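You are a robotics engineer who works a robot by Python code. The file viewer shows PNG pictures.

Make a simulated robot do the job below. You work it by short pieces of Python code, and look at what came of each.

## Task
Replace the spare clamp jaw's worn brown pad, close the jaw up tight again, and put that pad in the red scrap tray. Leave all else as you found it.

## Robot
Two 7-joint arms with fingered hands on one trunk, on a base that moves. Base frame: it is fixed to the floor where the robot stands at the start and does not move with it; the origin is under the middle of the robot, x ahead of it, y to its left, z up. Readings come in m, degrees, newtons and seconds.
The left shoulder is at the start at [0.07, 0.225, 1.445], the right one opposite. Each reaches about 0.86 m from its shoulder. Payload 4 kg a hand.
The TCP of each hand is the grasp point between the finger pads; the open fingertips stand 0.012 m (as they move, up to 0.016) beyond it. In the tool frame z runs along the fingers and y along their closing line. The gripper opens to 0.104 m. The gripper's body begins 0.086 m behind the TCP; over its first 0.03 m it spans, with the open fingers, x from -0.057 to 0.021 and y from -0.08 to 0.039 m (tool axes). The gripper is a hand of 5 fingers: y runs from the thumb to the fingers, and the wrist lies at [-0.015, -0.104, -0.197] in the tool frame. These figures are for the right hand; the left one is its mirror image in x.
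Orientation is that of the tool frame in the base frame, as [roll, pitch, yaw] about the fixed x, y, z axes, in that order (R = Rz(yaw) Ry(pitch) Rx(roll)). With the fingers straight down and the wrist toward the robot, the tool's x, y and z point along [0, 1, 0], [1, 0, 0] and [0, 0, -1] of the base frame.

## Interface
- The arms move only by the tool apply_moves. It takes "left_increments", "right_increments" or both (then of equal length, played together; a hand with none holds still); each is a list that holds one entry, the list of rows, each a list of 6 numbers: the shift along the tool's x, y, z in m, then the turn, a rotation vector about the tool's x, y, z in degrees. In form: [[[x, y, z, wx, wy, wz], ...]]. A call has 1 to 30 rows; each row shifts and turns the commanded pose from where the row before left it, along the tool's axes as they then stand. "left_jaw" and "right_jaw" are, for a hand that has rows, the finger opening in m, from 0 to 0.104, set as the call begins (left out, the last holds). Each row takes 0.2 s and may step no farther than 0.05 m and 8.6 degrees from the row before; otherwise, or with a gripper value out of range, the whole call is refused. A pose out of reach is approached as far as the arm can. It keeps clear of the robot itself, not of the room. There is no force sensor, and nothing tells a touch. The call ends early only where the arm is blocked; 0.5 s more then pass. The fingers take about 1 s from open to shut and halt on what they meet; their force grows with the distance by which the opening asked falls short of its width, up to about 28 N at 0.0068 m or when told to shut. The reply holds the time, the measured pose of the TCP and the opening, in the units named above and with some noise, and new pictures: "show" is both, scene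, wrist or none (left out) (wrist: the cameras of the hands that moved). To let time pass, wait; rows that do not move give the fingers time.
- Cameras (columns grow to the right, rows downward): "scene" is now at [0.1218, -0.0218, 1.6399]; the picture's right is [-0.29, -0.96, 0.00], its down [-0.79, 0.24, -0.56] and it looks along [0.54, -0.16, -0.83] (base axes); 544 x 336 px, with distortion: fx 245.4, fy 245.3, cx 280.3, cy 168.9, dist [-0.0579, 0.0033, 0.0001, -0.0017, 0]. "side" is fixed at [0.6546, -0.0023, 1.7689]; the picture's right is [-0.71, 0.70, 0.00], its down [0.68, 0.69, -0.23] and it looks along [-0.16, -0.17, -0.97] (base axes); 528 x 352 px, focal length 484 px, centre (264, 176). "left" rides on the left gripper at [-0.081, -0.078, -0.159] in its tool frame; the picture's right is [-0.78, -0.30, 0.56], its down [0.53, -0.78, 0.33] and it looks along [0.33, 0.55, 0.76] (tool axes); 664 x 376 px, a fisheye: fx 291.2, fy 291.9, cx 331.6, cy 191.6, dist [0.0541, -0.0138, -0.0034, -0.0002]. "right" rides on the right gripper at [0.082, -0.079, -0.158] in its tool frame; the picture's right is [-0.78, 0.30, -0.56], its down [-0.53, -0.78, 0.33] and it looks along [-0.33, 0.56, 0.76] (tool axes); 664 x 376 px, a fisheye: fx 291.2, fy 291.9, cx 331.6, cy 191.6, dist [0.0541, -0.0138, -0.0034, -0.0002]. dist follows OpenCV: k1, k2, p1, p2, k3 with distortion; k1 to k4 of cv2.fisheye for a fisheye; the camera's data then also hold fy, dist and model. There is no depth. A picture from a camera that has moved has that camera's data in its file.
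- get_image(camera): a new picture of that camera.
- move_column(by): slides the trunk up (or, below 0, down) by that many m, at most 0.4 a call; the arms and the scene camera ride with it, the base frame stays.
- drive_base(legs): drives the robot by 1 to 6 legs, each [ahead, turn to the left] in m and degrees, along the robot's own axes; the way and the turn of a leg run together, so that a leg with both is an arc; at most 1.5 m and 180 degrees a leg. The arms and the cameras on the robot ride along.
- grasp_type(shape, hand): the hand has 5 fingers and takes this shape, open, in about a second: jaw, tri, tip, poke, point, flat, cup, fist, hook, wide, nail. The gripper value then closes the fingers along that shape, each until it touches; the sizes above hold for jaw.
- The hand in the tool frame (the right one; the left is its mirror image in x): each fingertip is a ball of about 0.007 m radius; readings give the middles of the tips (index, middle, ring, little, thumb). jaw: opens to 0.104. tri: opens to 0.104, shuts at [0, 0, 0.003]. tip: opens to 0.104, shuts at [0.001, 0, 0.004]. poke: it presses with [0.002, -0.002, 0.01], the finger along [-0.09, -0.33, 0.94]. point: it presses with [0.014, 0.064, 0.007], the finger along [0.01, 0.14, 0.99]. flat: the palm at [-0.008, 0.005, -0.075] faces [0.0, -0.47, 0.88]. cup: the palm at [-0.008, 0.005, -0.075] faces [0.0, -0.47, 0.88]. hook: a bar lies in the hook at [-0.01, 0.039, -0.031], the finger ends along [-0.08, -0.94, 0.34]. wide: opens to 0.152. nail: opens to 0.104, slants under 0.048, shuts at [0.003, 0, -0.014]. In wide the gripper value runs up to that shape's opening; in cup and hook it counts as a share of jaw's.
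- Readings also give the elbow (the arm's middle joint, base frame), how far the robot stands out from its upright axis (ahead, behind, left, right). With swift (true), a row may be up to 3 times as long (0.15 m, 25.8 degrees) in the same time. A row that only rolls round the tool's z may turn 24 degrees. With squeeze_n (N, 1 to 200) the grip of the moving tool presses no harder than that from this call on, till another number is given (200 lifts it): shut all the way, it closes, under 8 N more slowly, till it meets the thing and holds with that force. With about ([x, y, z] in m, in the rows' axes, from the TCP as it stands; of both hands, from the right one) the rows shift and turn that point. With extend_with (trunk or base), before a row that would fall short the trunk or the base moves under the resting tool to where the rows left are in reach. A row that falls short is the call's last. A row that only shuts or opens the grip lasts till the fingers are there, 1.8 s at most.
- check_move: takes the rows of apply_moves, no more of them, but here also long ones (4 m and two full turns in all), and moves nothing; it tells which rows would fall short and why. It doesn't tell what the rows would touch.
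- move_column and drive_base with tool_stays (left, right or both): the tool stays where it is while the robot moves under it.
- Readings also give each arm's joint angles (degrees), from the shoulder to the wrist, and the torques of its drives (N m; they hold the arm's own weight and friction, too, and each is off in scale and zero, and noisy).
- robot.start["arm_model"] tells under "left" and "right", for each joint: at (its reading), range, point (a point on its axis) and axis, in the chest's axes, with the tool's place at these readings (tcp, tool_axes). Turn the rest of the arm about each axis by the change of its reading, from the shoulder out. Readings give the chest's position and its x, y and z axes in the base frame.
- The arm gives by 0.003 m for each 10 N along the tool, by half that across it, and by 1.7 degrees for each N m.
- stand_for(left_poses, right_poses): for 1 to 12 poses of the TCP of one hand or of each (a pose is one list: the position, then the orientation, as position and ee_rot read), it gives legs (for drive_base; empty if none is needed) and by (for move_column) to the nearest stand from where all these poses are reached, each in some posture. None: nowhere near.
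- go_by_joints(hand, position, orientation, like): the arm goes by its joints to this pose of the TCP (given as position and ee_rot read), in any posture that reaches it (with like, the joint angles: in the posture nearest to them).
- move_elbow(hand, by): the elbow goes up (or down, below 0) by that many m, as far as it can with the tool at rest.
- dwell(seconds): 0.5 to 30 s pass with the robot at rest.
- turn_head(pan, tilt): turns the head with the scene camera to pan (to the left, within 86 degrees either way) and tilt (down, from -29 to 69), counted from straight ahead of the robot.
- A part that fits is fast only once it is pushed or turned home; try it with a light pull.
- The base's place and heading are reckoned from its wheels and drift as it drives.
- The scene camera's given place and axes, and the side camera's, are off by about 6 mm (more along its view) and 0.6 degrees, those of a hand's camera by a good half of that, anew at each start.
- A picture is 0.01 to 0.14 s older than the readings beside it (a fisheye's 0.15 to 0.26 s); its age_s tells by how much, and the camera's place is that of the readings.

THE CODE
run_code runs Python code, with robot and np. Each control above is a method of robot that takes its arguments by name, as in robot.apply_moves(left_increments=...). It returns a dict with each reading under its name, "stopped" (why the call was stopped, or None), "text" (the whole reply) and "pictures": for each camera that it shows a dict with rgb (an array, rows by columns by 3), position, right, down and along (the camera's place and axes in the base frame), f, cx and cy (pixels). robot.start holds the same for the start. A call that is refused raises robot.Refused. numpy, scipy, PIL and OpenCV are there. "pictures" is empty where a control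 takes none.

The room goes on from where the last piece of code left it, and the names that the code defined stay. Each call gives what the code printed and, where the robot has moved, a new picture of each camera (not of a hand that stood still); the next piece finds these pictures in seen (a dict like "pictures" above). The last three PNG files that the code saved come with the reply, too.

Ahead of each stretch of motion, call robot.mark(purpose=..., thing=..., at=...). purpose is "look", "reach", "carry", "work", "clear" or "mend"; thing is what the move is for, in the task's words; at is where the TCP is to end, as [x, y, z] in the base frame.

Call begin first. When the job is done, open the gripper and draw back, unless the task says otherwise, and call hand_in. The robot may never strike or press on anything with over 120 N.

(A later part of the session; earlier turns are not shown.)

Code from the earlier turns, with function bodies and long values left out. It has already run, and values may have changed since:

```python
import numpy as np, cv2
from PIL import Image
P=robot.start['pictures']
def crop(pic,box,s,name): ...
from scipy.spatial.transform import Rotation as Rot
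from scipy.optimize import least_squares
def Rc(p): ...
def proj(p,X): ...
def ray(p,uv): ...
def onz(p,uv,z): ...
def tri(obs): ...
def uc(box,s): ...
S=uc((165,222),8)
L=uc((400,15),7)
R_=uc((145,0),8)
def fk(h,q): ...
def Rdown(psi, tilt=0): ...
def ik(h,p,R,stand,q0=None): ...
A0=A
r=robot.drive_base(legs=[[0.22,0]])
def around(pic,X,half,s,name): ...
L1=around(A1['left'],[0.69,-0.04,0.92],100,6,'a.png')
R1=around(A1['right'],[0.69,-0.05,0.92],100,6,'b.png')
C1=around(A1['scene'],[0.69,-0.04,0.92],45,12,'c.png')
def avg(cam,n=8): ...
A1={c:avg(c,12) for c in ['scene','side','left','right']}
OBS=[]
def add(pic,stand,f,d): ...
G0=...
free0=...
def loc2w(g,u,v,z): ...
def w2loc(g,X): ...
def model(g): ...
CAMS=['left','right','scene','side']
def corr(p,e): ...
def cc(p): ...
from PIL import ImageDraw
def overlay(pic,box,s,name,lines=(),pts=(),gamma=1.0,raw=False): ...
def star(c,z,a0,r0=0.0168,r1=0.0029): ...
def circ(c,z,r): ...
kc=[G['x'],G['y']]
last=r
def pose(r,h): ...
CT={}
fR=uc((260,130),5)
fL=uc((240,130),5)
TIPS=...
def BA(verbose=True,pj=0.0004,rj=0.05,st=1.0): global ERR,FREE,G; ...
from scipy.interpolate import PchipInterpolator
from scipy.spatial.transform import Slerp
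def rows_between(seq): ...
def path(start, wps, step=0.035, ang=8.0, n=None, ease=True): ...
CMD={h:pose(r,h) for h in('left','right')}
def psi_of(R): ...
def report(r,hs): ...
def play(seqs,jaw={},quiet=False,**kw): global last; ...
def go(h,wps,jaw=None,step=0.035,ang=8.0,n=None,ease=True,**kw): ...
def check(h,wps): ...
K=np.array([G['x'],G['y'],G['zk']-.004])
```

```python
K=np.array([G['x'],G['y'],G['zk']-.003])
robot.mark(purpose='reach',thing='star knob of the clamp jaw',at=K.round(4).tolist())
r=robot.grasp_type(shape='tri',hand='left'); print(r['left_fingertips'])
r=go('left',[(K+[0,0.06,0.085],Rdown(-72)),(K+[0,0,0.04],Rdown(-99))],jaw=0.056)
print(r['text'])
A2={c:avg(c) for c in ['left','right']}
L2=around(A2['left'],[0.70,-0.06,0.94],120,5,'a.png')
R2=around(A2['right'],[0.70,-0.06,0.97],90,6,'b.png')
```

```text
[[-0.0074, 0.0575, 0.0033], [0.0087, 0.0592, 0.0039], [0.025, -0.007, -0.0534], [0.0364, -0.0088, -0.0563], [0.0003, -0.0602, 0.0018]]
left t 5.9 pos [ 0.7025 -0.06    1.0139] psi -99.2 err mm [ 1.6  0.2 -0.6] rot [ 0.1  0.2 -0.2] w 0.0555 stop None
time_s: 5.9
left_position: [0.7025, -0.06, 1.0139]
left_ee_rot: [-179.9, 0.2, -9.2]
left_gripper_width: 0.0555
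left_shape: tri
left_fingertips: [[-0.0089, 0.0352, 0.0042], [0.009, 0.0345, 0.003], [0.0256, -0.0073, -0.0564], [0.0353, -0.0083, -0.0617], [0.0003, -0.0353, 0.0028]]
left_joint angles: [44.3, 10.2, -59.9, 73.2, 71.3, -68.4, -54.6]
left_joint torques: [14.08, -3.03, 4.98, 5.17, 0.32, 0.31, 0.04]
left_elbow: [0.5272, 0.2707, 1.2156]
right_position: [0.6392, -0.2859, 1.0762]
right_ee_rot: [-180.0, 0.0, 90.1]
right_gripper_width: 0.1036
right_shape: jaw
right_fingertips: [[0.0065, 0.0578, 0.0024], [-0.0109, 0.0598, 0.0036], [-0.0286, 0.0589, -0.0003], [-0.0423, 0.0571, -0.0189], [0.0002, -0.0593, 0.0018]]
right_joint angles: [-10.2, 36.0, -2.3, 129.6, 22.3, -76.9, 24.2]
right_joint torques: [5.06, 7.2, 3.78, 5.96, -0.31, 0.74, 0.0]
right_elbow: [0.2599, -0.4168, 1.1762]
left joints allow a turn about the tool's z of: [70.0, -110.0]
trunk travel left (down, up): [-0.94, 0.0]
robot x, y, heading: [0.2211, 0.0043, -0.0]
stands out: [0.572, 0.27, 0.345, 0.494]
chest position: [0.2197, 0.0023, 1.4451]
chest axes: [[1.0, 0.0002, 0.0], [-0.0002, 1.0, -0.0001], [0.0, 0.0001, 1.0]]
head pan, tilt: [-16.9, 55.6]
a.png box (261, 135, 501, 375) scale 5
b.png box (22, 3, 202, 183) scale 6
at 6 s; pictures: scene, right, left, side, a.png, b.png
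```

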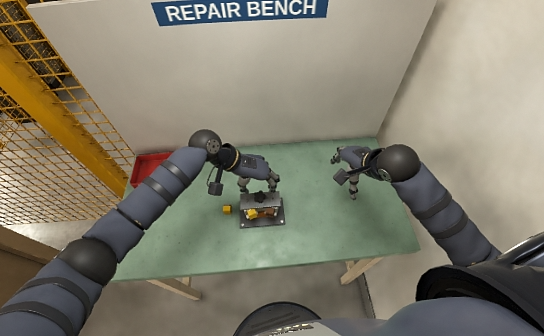

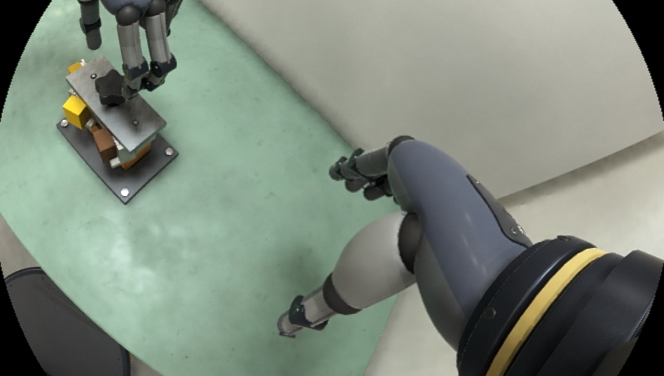

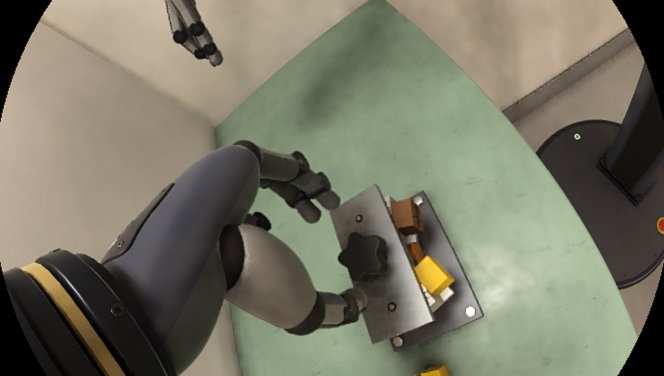

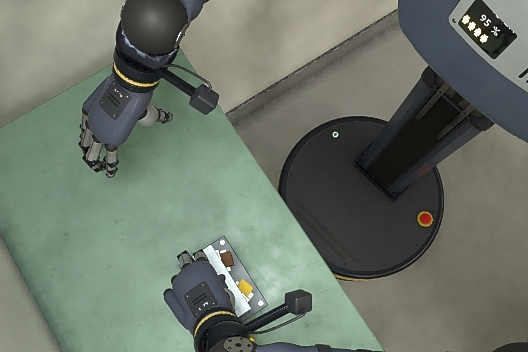

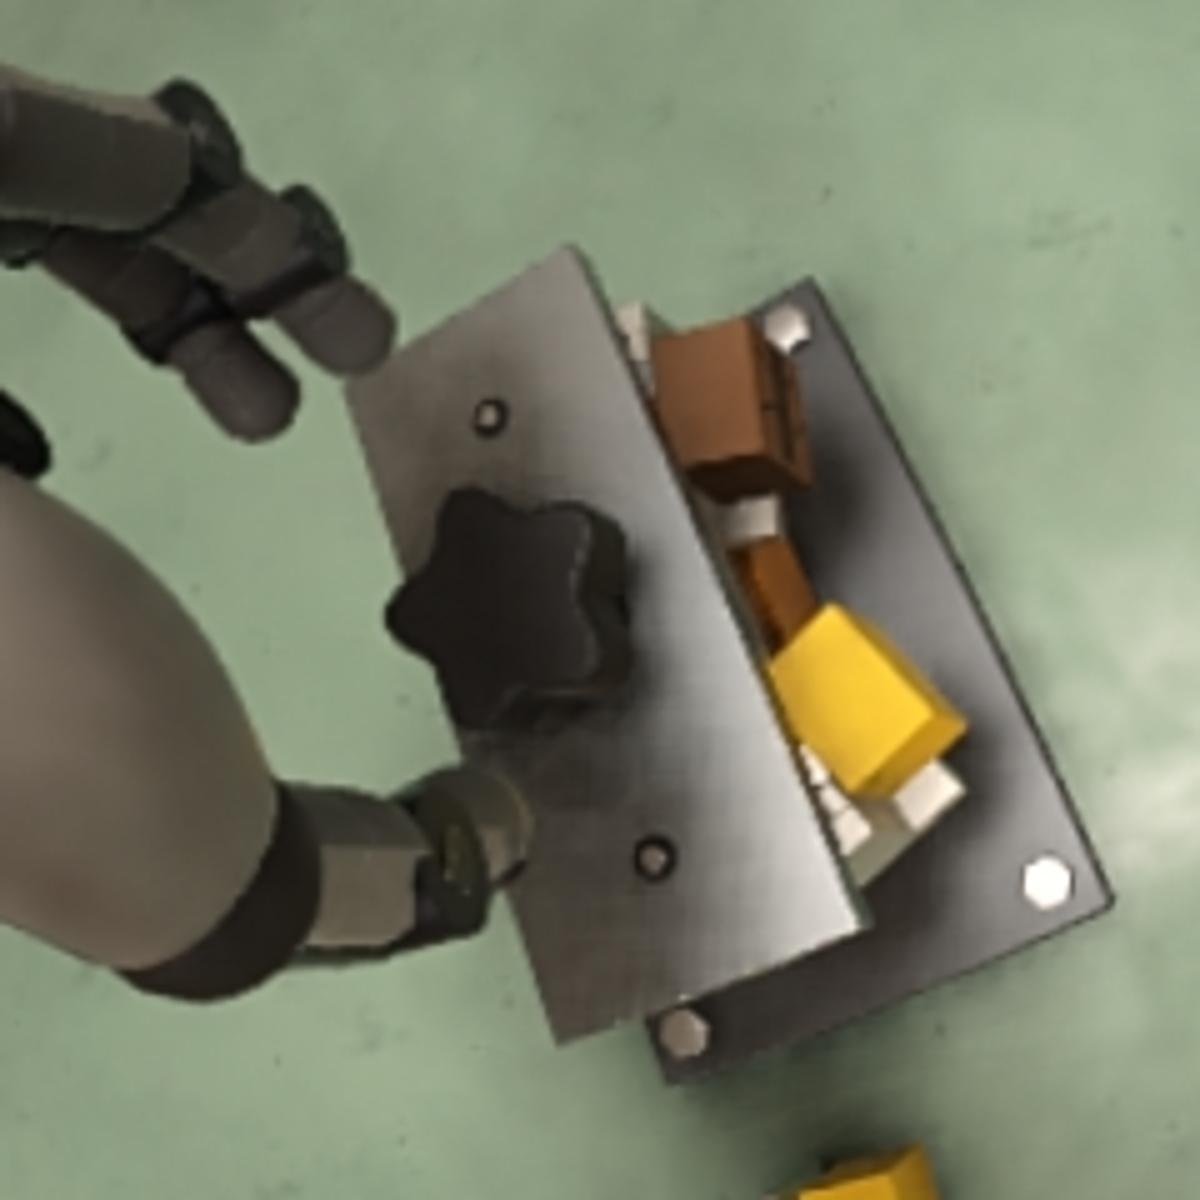

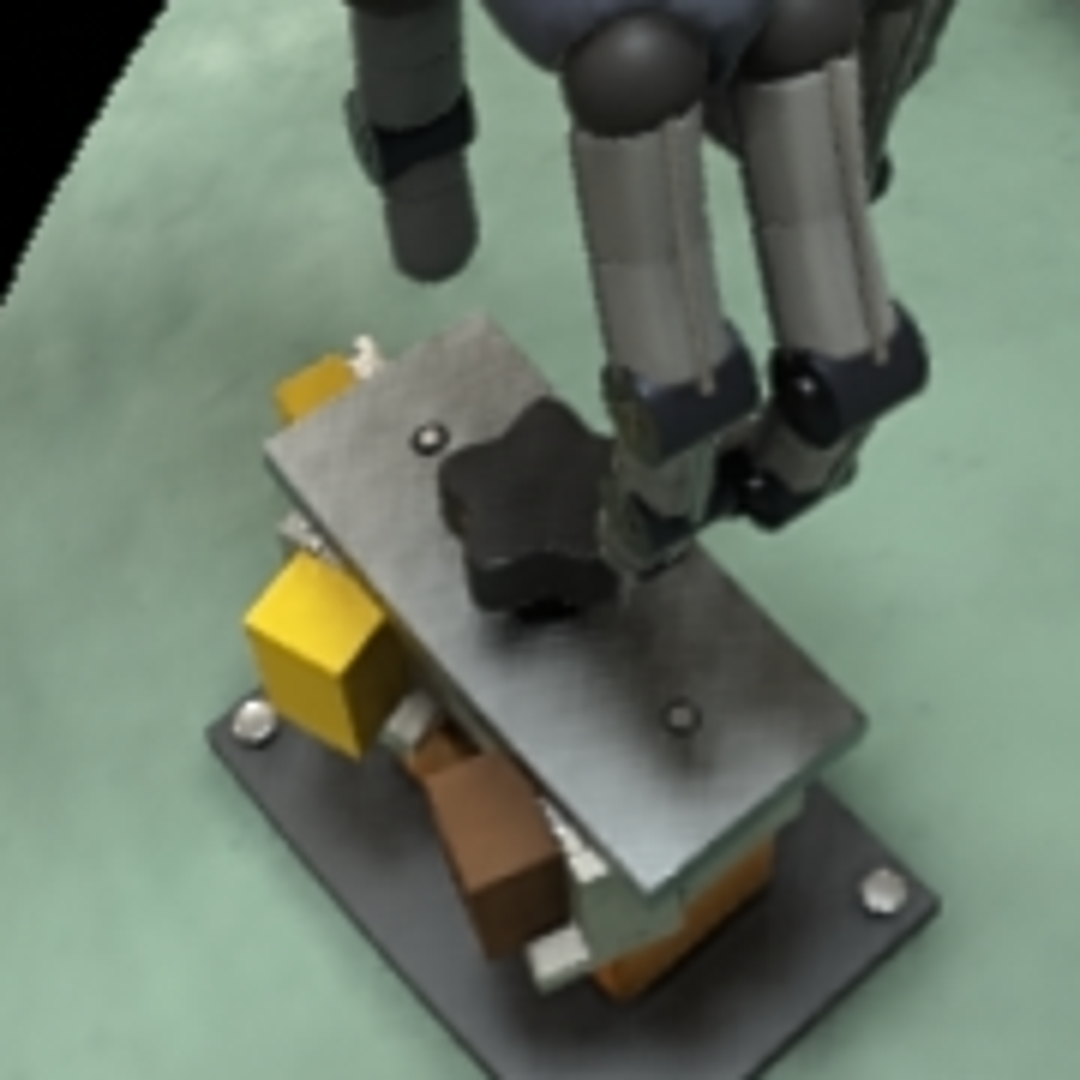

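```python
print(A1['right']['position'],A2['right']['position'],np.degrees(Rot.from_matrix(Rc(A2['right']).T@Rc(A1['right'])).as_rotvec()))
a=cv2.cvtColor(A1['right']['rgb'],cv2.COLOR_RGB2GRAY).astype(np.float32);b=cv2.cvtColor(A2['right']['rgb'],cv2.COLOR_RGB2GRAY).astype(np.float32)
for sl in [(slice(140,215),slice(90,190)),(slice(260,370),slice(10,150))]: print(cv2.phaseCorrelate(a[sl],b[sl]))
OBS_bak=list(OBS)
# undo the sway in the readings taken right after the drive
Rs=np.array([[1,0,-0.0031],[0,1,0],[0.0031,0,1]]).T
def unsway(p):
    q=dict(p); Rw=Rot.from_rotvec([0,0.0031,0]).as_matrix()
    q['position']=Rw@(p['position']-[0.2156,0.002,1.4449])+[0.2197,0.0023,1.4451]
    q['right'],q['down'],q['along']=Rc(p)@Rw.T; return q
print(unsway(A1['right'])['position'])
add(A2['left'],1,L2,dict(sFR=(785,327),sFL=(1047,882),sBL=(685,1033),pinR=(490,417),pinL=(655,858),pFR=(569,242),pFL=(862,926),pBL=(556,1046),brFR=(748,319),brFL=(767,456),yFR=(832,602),yFL=(941,704),bFR=(811,276),bFL=(1114,899),bBL=(668,1086)))
add(A2['right'],1,R2,dict(sFL=(254,721),sBR=(884,891),pinR=(682,717),pinL=(429,438),pFR=(650,894),pBR=(870,718),pFL=(264,446),pBL=(483,309),brFR=(475,893),brFL=(424,778),yFR=(339,674),yFL=(244,622),bFL=(206,733),bBR=(942,902)))
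f2=L2
TIPS.append(('left',np.array(r['left_fingertips'])[[0,1]],np.array([L2(349,327),L2(252,394)])))
for i in (3,4,5): OBS[i]=(unsway(OBS_bak[i][0]),1,OBS_bak[i][2])
BA()
```

```text
[ 0.5575 -0.203   1.2349] [ 0.5602 -0.2033  1.2335] [ 0.05416225  0.08531482 -0.13216772]
((0.2527043799541673, -0.07193193187075053), 1.0332042978922527)
((0.06371585144204062, -0.08534357006388404), 0.9853048006693522)
[ 0.56094736 -0.2027      1.23404112]
side rms 0.22 {} jit [ 0. -0. -0.] [-0.  0. -0.]
left rms 0.34 {'pFL': [-0.1, 0.9], 'brFL': [-1.0, 0.2]} jit [-0.3 -0.  -0.4] [ 0.03 -0.   -0.02]
right rms 0.33 {} jit [ 0.2 -0.1 -0.2] [ 0.02 -0.01  0.03]
left rms 0.28 {} jit [0.5 0.2 0.5] [-0.02  0.    0.  ]
right rms 0.25 {} jit [0.1 0.1 0.1] [-0.04  0.03  0.01]
scene rms 0.26 {} jit [-0.  0.  0.] [ 0. -0. -0.]
left rms 0.34 {'yFL': [-0.8, 0.8], 'bFL': [0.1, 0.8]} jit [-0.5  0.2 -0.1] [-0.04 -0.01  0.  ]
right rms 0.16 {} jit [-0.3  0.3 -0.1] [-0.01 -0.01 -0.05]
tips right [[-0.7, 0.1], [-0.4, -1.3], [0.3, 0.9], [1.7, -0.5]]
tips left [[1.2, -0.5], [0.1, -0.3], [0.0, -1.3], [-1.5, -0.2]]
tips left [[1.2, -0.0], [0.5, -0.0]]
x 0.7021(6), y -0.0599(4), yaw -11.0743(1043), usf -0.0424(4), usb 0.0382(4), vs 0.0653(2), zs 0.8681(14), ubf -0.0518(4), ubb 0.0480(5), vb 0.0747(2), zb 0.8630(14), upf -0.0261(3), upb 0.0257(3), vp 0.0620(2), zp 0.9512(11), upin -0.0004(3), vpin 0.0402(1), zpin 0.9522(11), zk 0.9764(12)
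brFR [ 0.6493 -0.0868  0.9417] [-0.0466 -0.0365  0.9417]
brFL [ 0.6608 -0.0654  0.9418] [-0.0395 -0.0133  0.9418]
yFR [ 0.666  -0.0384  0.9431] [-0.0396  0.0142  0.9431]
yFL [ 0.6626 -0.0151  0.9427] [-0.0474  0.0365  0.9427]
spFR [0.724  0.0419 0.8865] [0.002  0.1041 0.8865]
spFL [0.7309 0.064  0.8869] [0.0045 0.1272 0.8869]
left [ 0.5 -2.3  8.1] [0.01 0.27 0.02]
right [ 5.6  2.1 -4. ] [-0.68  0.15 -0.21]
scene [-0.   2.2  5.8] [ 0.17 -0.16 -0.44]
side [ 0.3 -0.1 -3. ] [-0.27  0.18 -0.1 ]
odo [ 0.0012 -0.0019 -0.0001]
at 6 s; pictures: none, as the robot has not moved
```

```python
def rebase(h,r,k=1.0):
    p,R=pose(r,h); p0,R0=CMD[h]
    CMD[h]=(p0+k*(p-p0),Rot.from_rotvec(k*Rot.from_matrix(R@R0.T).as_rotvec()).as_matrix()@R0)
rebase('left',r,0.8); rebase('right',r,1.0)
K=np.array([G['x'],G['y'],0.9735])
r=go('left',[(K,Rdown(-99))],step=0.016)
def hold(h,jaw,n=1,**kw): return play({h:[CMD[h]]*(n+1)},{h:jaw},**kw)
r=hold('left',0.0); print(r['left_fingertips'])
B1={c:avg(c,4) for c in ['left','right']}
def roll(h,steps,**kw):
    p,R=CMD[h]; seq=[CMD[h]]
    for s in steps:
        R=R@Rot.from_rotvec([0,0,-np.radians(s)]).as_matrix(); seq.append((p,R))
    global last
    rows=[[0,0,0,0,0,-float(s)] for s in steps]
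    r=robot.apply_moves(**{h+'_increments':[rows]},**kw); last=r; CMD[h]=seq[-1]; report(r,[h])
    if r['stopped']: print(r['text'])
    return r
around(B1['left'],[0.70,-0.06,0.96],90,6,'a.png');around(B1['right'],[0.70,-0.06,0.97],60,8,'b.png')
print(r['left_joint torques'])
```

```text
left t 6.9 pos [ 0.7025 -0.0621  0.9722] psi -98.5 err mm [ 0.4 -2.2 -1.3] rot [ 0.1 -0.3  0.5] w 0.0555 stop None
left t 8.6 pos [ 0.7023 -0.0624  0.9727] psi -98.5 err mm [ 0.2 -2.5 -0.8] rot [-0.  -0.3  0.5] w 0.0248 stop None
[[-0.0091, 0.023, 0.0038], [0.009, 0.0157, 0.0045], [0.0256, -0.0073, -0.0564], [0.0361, -0.0077, -0.0627], [-0.0008, -0.0202, 0.0034]]
a.png box (259, 155, 439, 335) scale 6
b.png box (51, 31, 171, 151) scale 8
[14.11, -2.73, 4.55, 4.46, 0.35, 0.21, -0.03]
at 9 s; pictures: scene, left, side, a.png, b.png
```

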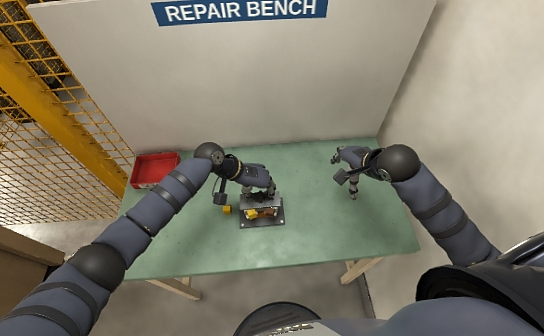

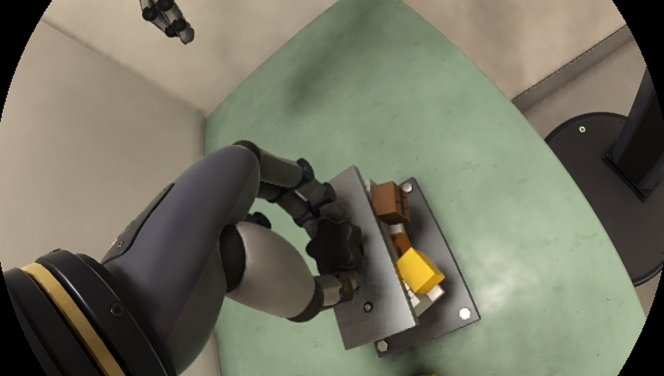

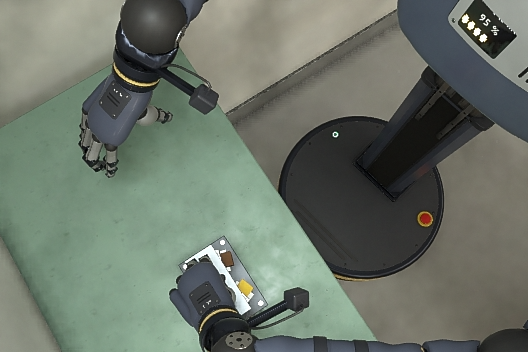

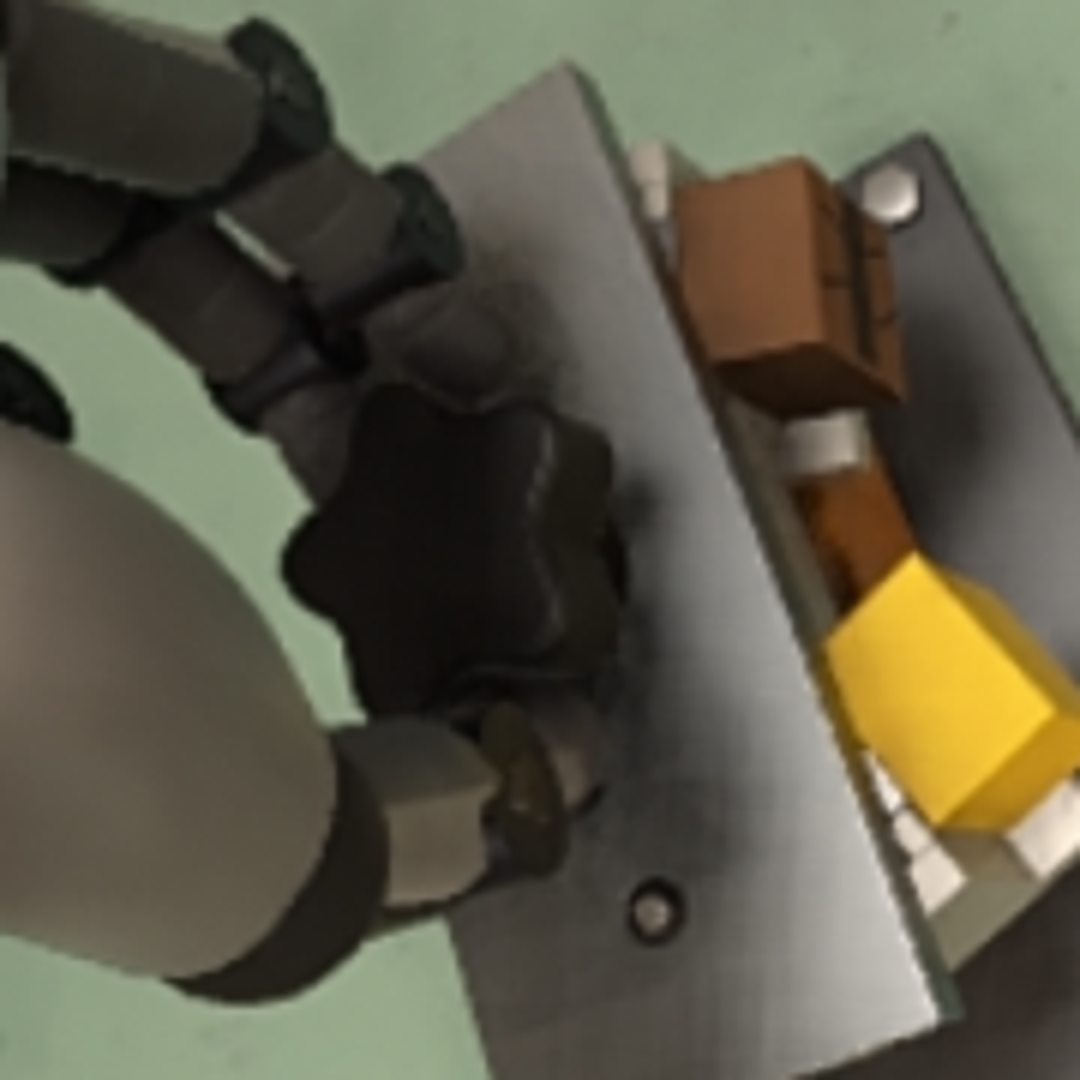

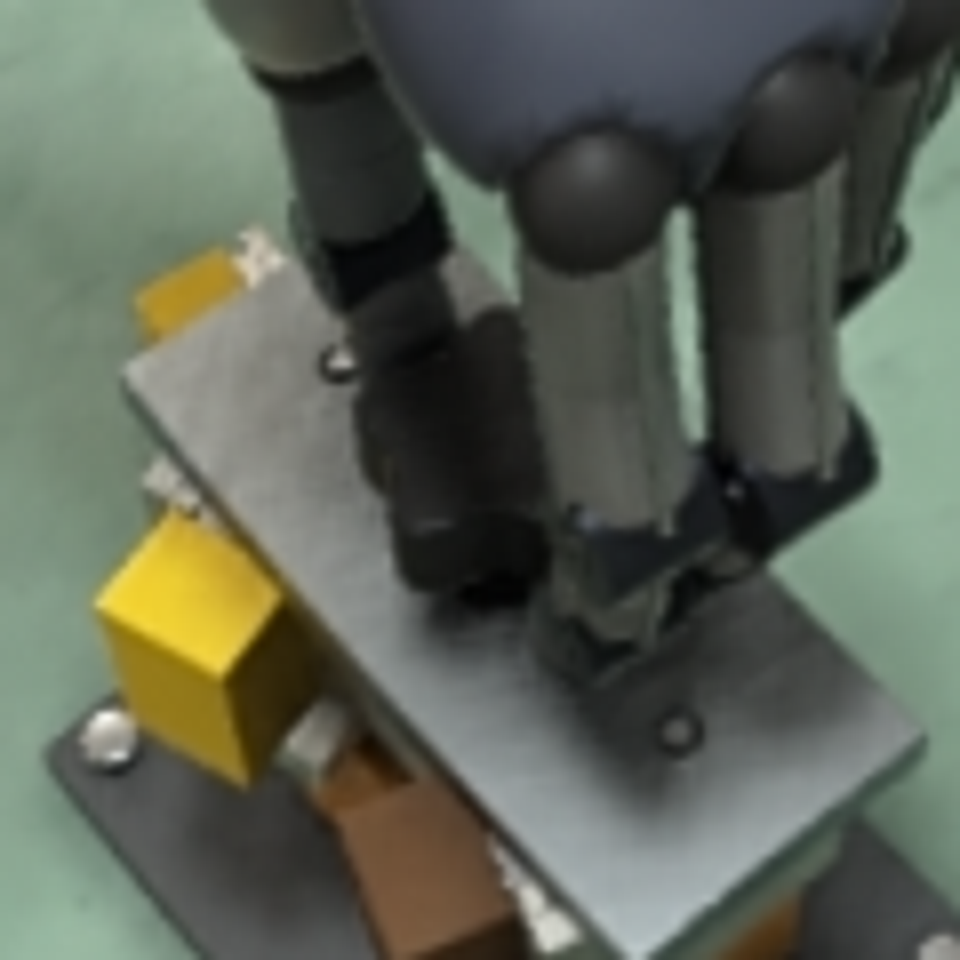

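```python
LOG=[]
def twist(h,steps,shift=(0,0,0),**kw):
    # first row also carries a small base-frame shift; the rest are pure rolls
    global last
    p,R=CMD[h]; rows=[]
    for i,s in enumerate(steps):
        d=R.T@np.array(shift,float) if i==0 else np.zeros(3)
        rows.append([float(d[0]),float(d[1]),float(d[2]),0,0,-float(s)]); p=p+R@d; R=R@Rot.from_rotvec([0,0,-np.radians(s)]).as_matrix()
    r=robot.apply_moves(**{h+'_increments':[rows]},**kw); last=r; CMD[h]=(p,R); report(r,[h]); print(r[h+'_fingertips'],r[h+'_joint torques'])
    if r['stopped']: print(r['text'])
    return r
robot.mark(purpose='work',thing='star knob of the clamp jaw (unscrew)',at=K.round(4).tolist())
r=twist('left',[5,8,12,16,18,18,18,18,18,13],shift=(-0.0003,0.001,0.0005))
print(r['text'])
B2={c:avg(c,4) for c in ['left','right']}
L3=around(B2['left'],[0.70,-0.06,0.95],110,5,'a.png');R3=around(B2['right'],[0.70,-0.06,0.97],60,8,'b.png')
```

```text
left t 12.3 pos [ 0.7011 -0.0603  0.9734] psi 45.2 err mm [-0.7 -1.4 -0.6] rot [-0.5 -0.4  0.2] w 0.0208 stop None
[[-0.0105, 0.0194, 0.0031], [0.0112, 0.0132, 0.0034], [0.0249, -0.0039, -0.065], [0.0376, -0.0056, -0.0705], [0.0011, -0.0196, 0.0024]] [15.72, -4.75, 4.32, 3.19, -1.96, -0.42, 0.24]
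time_s: 12.3
left_position: [0.7011, -0.0603, 0.9734]
left_ee_rot: [-179.9, 0.6, 135.2]
left_gripper_width: 0.0208
left_shape: tri
left_fingertips: [[-0.0105, 0.0194, 0.0031], [0.0112, 0.0132, 0.0034], [0.0249, -0.0039, -0.065], [0.0376, -0.0056, -0.0705], [0.0011, -0.0196, 0.0024]]
left_joint angles: [44.0, -6.7, -81.5, 68.1, 9.9, -102.0, 117.0]
left_joint torques: [15.72, -4.75, 4.32, 3.19, -1.96, -0.42, 0.24]
left_elbow: [0.5163, 0.1665, 1.2127]
right_position: [0.6379, -0.2872, 1.0765]
right_ee_rot: [179.9, 0.0, 90.1]
right_gripper_width: 0.1036
right_shape: jaw
right_fingertips: [[0.0065, 0.0578, 0.0024], [-0.0109, 0.0598, 0.0036], [-0.0286, 0.0589, -0.0003], [-0.0423, 0.0571, -0.0189], [0.0002, -0.0593, 0.0018]]
right_joint angles: [-10.2, 36.0, -2.3, 129.6, 22.3, -76.9, 24.2]
right_joint torques: [4.58, 6.43, 3.52, 5.72, -0.42, 0.78, -0.03]
right_elbow: [0.2617, -0.4183, 1.1784]
left joints allow a turn about the tool's z of: [110.0, -10.0]
trunk travel left (down, up): [-0.94, 0.0]
robot x, y, heading: [0.2211, 0.0043, -0.0]
stands out: [0.529, 0.27, 0.308, 0.495]
chest position: [0.2188, 0.0025, 1.4458]
chest axes: [[1.0, 0.0001, 0.0009], [-0.0001, 1.0, 0.0004], [-0.0009, -0.0004, 1.0]]
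head pan, tilt: [-16.9, 55.6]
a.png box (241, 142, 461, 362) scale 5
b.png box (52, 32, 172, 152) scale 8
at 12 s; pictures: scene, left, side, a.png, b.png
```

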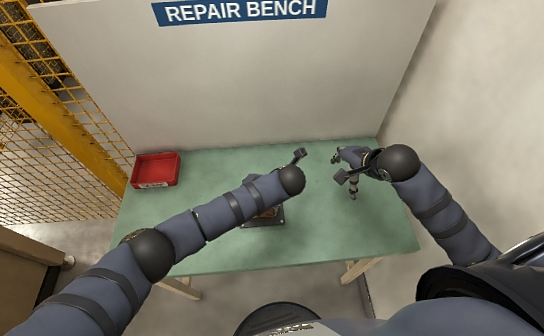

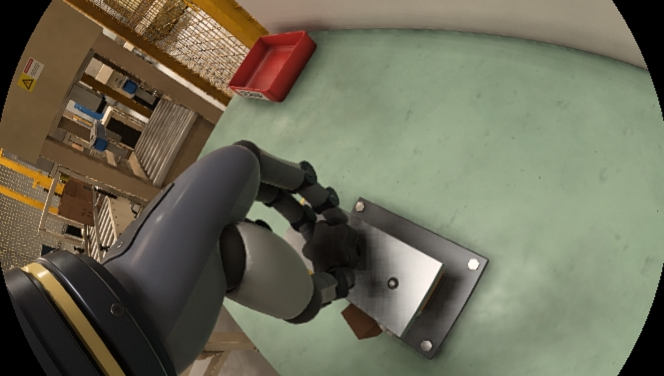

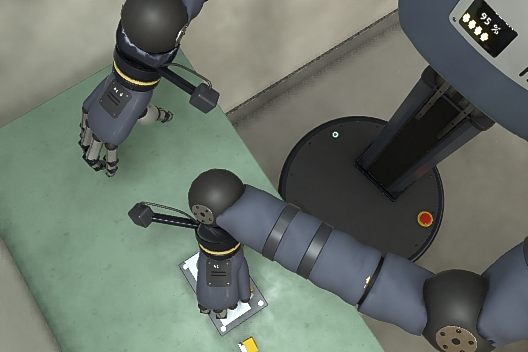

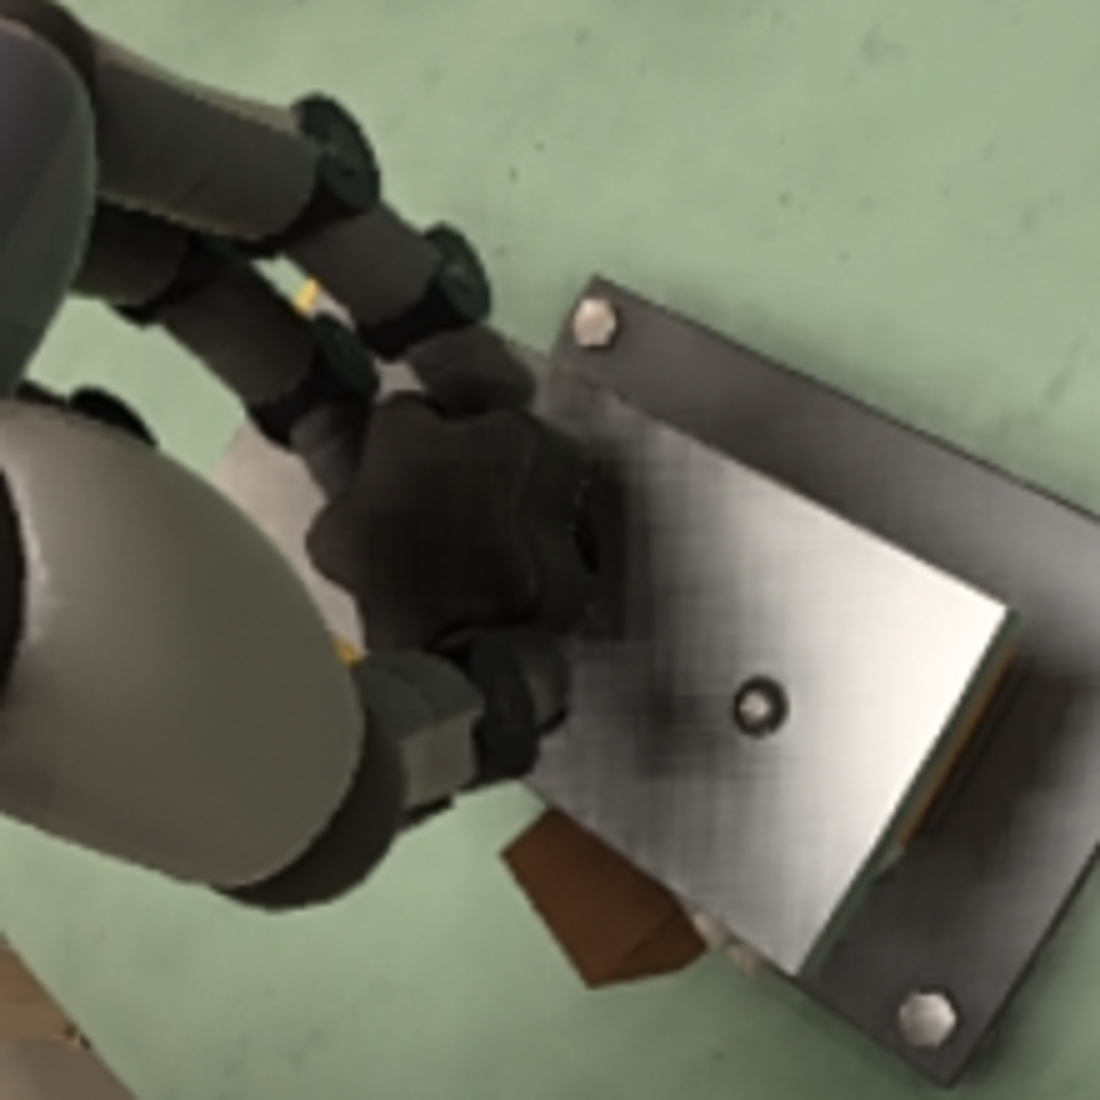

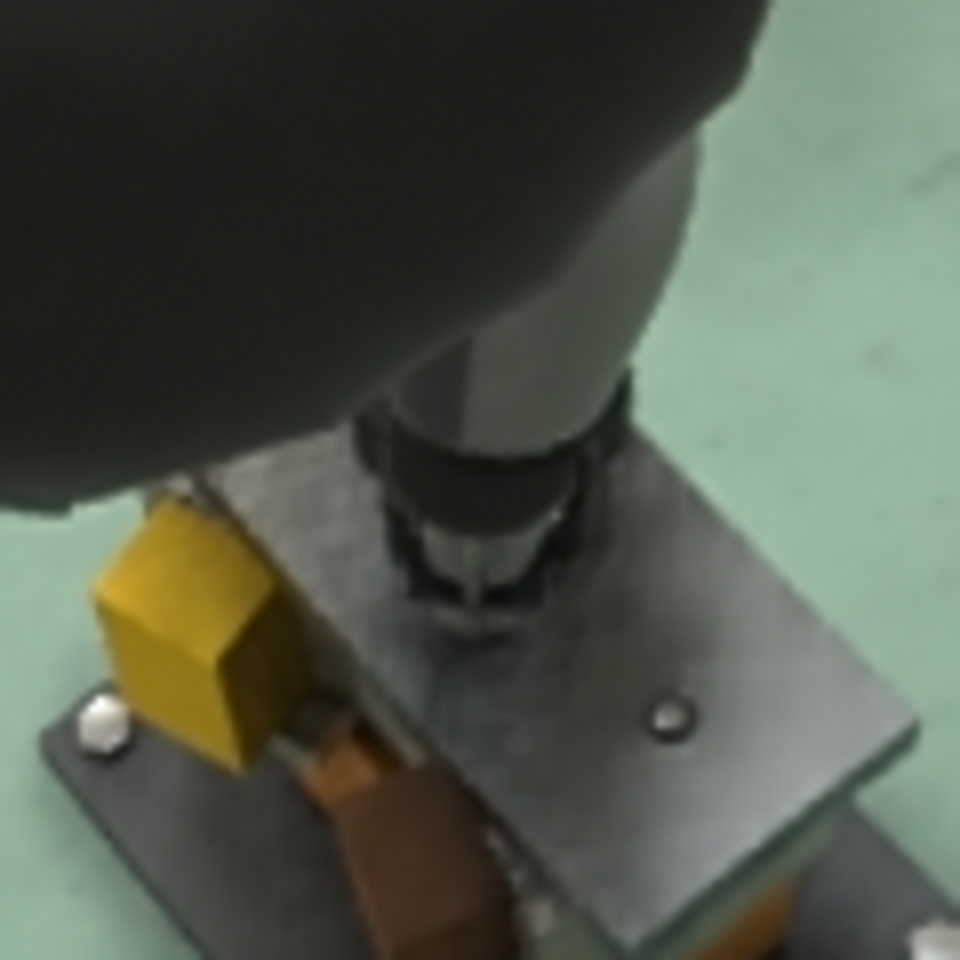

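```python
add(B2['left'],1,L3,dict(sBL=(595,321),sFR=(928,1018),pinR=(761,706),pBR=(1009,609),pFR=(796,975),bBL=(596,276),bFR=(951,1086),brFR=(590,988),brFL=(500,855)))
add(B2['left'],1,lambda x,y:(x,y),dict(sBR=(473,264.5),bBR=(489.5,259)))
OBS.pop()
La=uc((259,155),6)
add(B1['left'],1,La,dict(sFR=(891,193),pinL=(656,912),pFR=(564,61),pFL=(943,1020),brFR=(803,156),brFL=(825,342),yFR=(917,551),yFL=(1052,709),bFR=(921,131)))
BA()
r=twist('left',[0,-16,-24,-24,-24,-24,-20,-12],left_jaw=0.052)
B3={c:avg(c,6) for c in ['left','right']}
kc=[G['x'],G['y']]
overlay(B3['left'],(285,195,385,295),10,'a.png',[(star(kc,G['zk'],-29,.0165,.003),'red'),(star(kc,G['zk']-.012,-29,.0165,.003),'cyan')],gamma=.5)
overlay(B3['right'],(85,60,145,120),16,'b.png',[(star(kc,G['zk'],-29,.0165,.003),'red'),(star(kc,G['zk']-.012,-29,.0165,.003),'cyan')],gamma=.5)
overlay(A2['right'],(85,60,145,120),16,'c.png',[(star(kc,G['zk'],-29,.0165,.003),'red'),(star(kc,G['zk']-.012,-29,.0165,.003),'cyan')],gamma=.5)
```

```text
side rms 0.22 {} jit [-0.  0. -0.] [-0.  0. -0.]
left rms 0.31 {'pFL': [-0.0, 0.9]} jit [-0.3 -0.  -0.2] [ 0.02 -0.01 -0.03]
right rms 0.32 {} jit [ 0.2 -0.  -0.1] [ 0.01 -0.01  0.03]
left rms 0.29 {} jit [0.3 0.  1.3] [-0.03 -0.03 -0.03]
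right rms 0.26 {} jit [ 0.1 -0.1  0.1] [-0.02  0.02  0.01]
scene rms 0.27 {} jit [-0.  0.  0.] [ 0.   -0.   -0.01]
left rms 0.45 {'brFL': [-0.4, -0.8], 'yFL': [-1.3, 0.9]} jit [-1.2 -0.4  0.6] [-0.01 -0.04 -0.05]
right rms 0.2 {} jit [-0.3  0.  -0.1] [ 0.01 -0.02 -0.05]
left rms 0.38 {} jit [ 0.1  0.6 -1. ] [0.01 0.04 0.08]
left rms 0.3 {'yFL': [0.9, -0.2]} jit [ 0.9  1.2 -0.8] [-0.04  0.04  0.03]
tips right [[-0.8, 0.6], [-0.4, -0.7], [0.2, 1.5], [1.5, -0.2]]
tips left [[1.0, -0.5], [0.0, -0.4], [0.2, -1.5], [-2.4, -1.9]]
tips left [[0.9, -0.2], [0.4, -0.4]]
x 0.7016(4), y -0.0598(3), yaw -10.9084(1005), usf -0.0423(3), usb 0.0379(4), vs 0.0651(1), zs 0.8703(9), ubf -0.0515(3), ubb 0.0476(4), vb 0.0745(2), zb 0.8652(9), upf -0.0259(3), upb 0.0256(3), vp 0.0618(1), zp 0.9529(7), upin -0.0003(3), vpin 0.0401(1), zpin 0.9537(7), zk 0.9781(8)
brFR [ 0.6489 -0.0867  0.944 ] [-0.0467 -0.0364  0.944 ]
brFL [ 0.6602 -0.0656  0.9438] [-0.0395 -0.0135  0.9438]
yFR [ 0.6655 -0.0384  0.9449] [-0.0396  0.0142  0.9449]
yFL [ 0.6624 -0.0152  0.9445] [-0.0469  0.0363  0.9445]
spFR [0.7233 0.0418 0.8885] [0.0021 0.1038 0.8885]
spFL [0.7302 0.0639 0.8889] [0.0046 0.1268 0.8889]
left [ 0.8 -2.3  6.1] [-0.04  0.25  0.01]
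right [ 5.9  1.9 -4.3] [-0.62  0.08 -0.24]
scene [-0.   2.1  6.3] [ 0.19 -0.19 -0.53]
side [-0.3  0.1 -2.3] [-0.24  0.2  -0.25]
odo [-0.     -0.0012 -0.0014]
left t 15.9 pos [ 0.704  -0.0608  0.9732] psi -98.9 err mm [ 2.2 -1.9 -0.8] rot [-0.1 -0.1  0.1] w 0.0527 stop None
[[-0.0086, 0.0334, 0.0037], [0.0088, 0.0329, 0.0035], [0.0253, -0.007, -0.0564], [0.0371, -0.0078, -0.0625], [-0.0005, -0.0339, 0.0029]] [16.27, -1.87, 5.61, 1.7, 0.23, 0.2, 0.01]
at 16 s; pictures: scene, left, side, a.png, b.png, c.png
```

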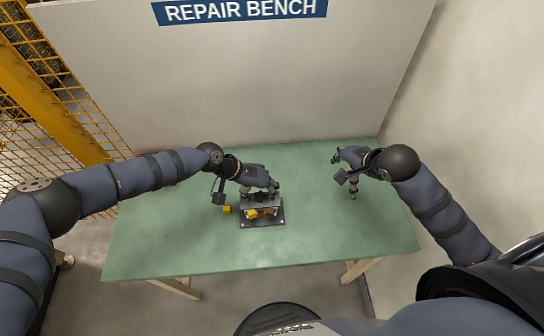

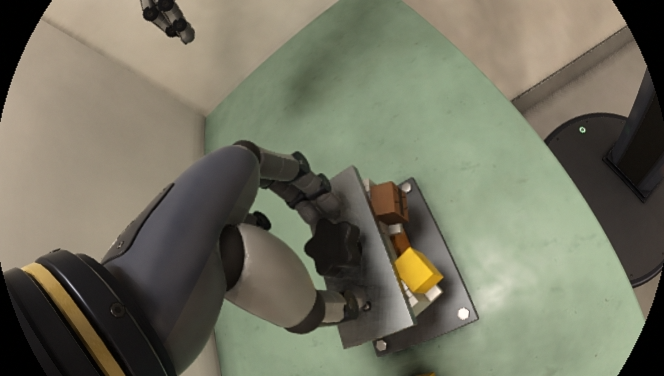

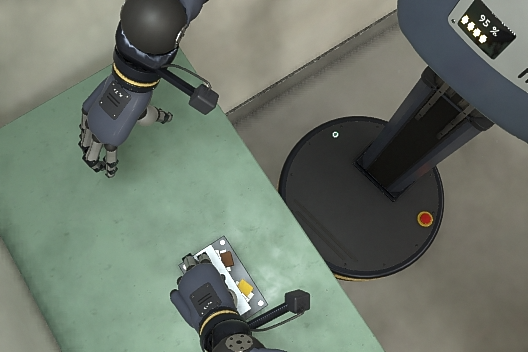

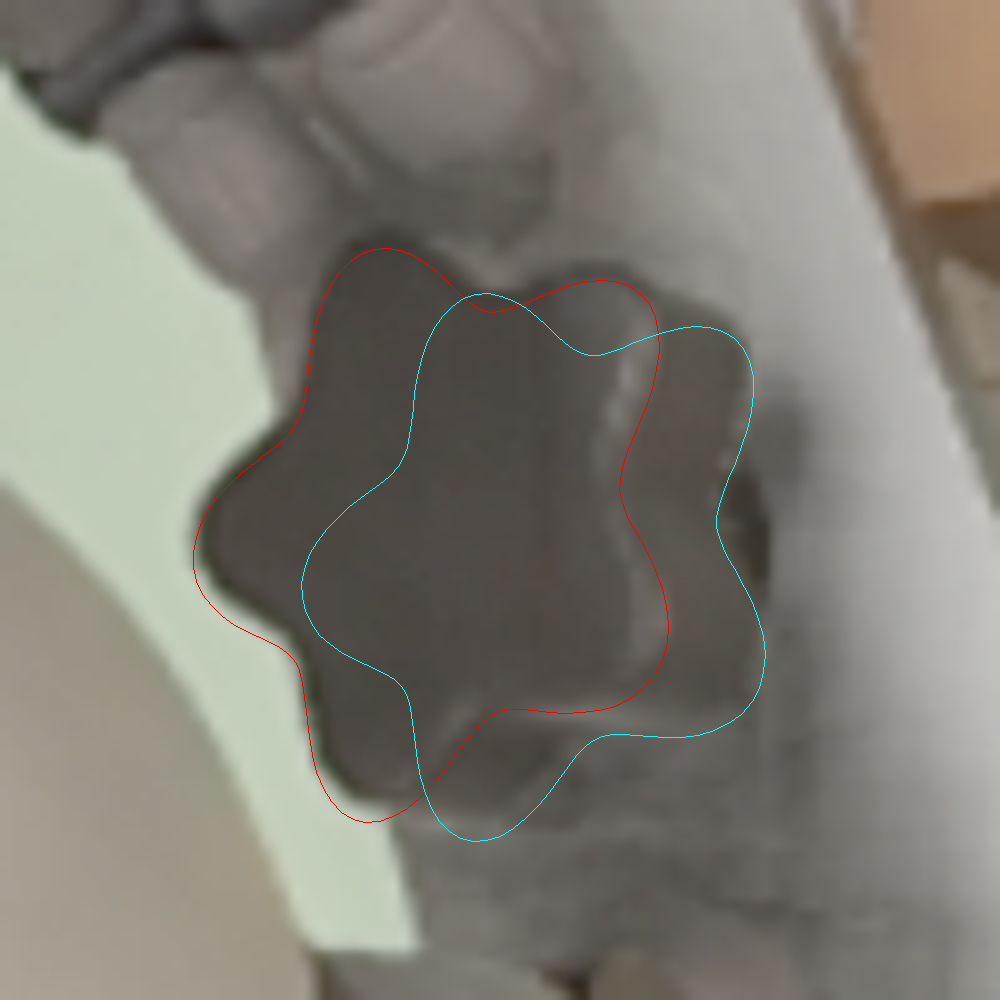

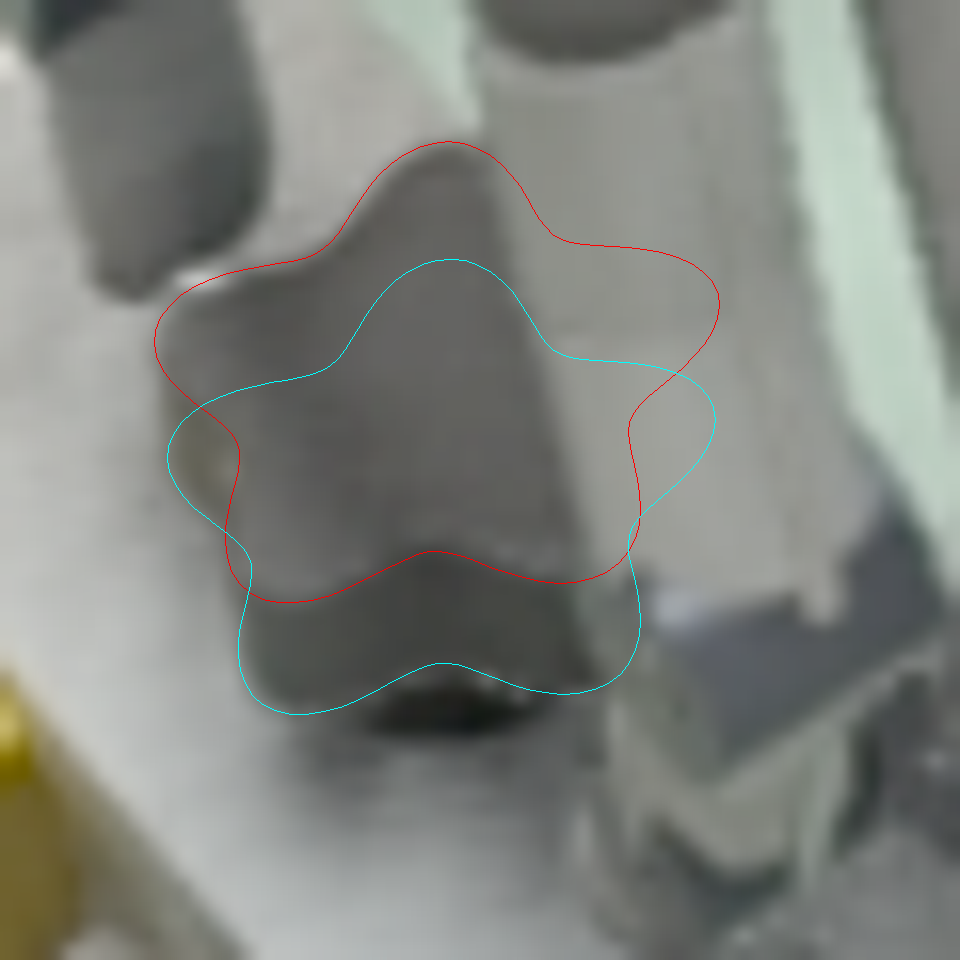

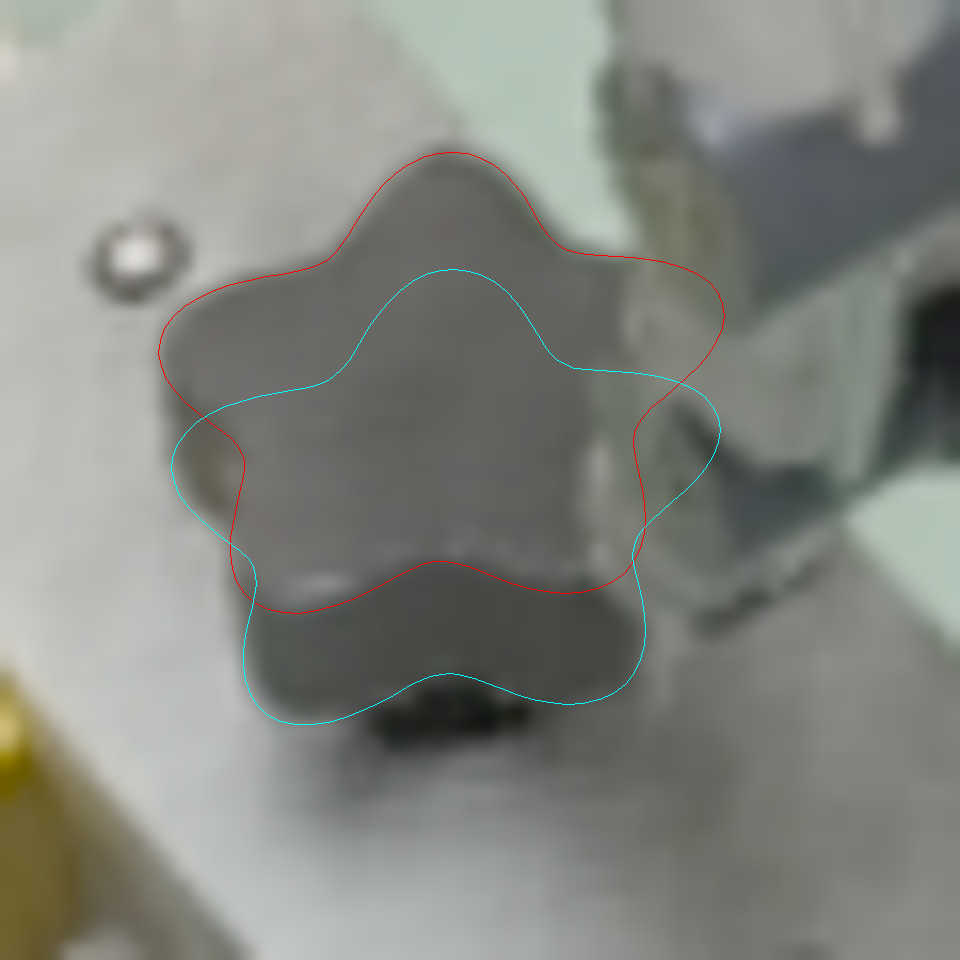

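```python
def stroke(h,steps,shift,jaw=0.0,**kw):
    global last
    p,R=CMD[h]; rows=[[0.]*6]
    for i,s in enumerate(steps):
        d=R.T@np.array(shift,float) if i==0 else np.zeros(3)
        rows.append([float(d[0]),float(d[1]),float(d[2]),0,0,-float(s)]); p=p+R@d; R=R@Rot.from_rotvec([0,0,-np.radians(s)]).as_matrix()
    r=robot.apply_moves(**{h+'_increments':[rows],h+'_jaw':jaw},**kw); last=r; CMD[h]=(p,R); report(r,[h]); print(np.array(r[h+'_fingertips'])[[0,1,4]].tolist(),r[h+'_joint torques'],r[h+'_elbow'])
    if r['stopped']: print(r['text'])
    return r
print(last['left_elbow'],last['left_joint angles'])
FW=[8,16,22,22,22,22,20,12]
r=stroke('left',FW,(-0.0006,0.0008,0.0025))
B4={c:avg(c,4) for c in ['left']}
overlay(B4['left'],(285,195,405,315),8,'a.png',gamma=.5)
overlay(B2['left'],(285,195,405,315),8,'b.png',gamma=.5)
```

```text
[0.5888, 0.2787, 1.3117] [67.6, 11.8, -106.4, 67.5, 112.2, -37.3, -60.8]
left t 20.2 pos [ 0.6991 -0.0583  0.9733] psi 44.9 err mm [-2.1 -0.2 -3.2] rot [-0.1 -0.4 -0.1] w 0.0222 stop None
[[-0.009, 0.022, 0.0022], [0.008, 0.0158, 0.0026], [0.0007, -0.0188, 0.0029]] [18.67, -5.96, 6.09, 3.58, -2.72, 0.02, 0.43] [0.528, 0.1766, 1.227]
at 20 s; pictures: scene, left, side, a.png, b.png
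```

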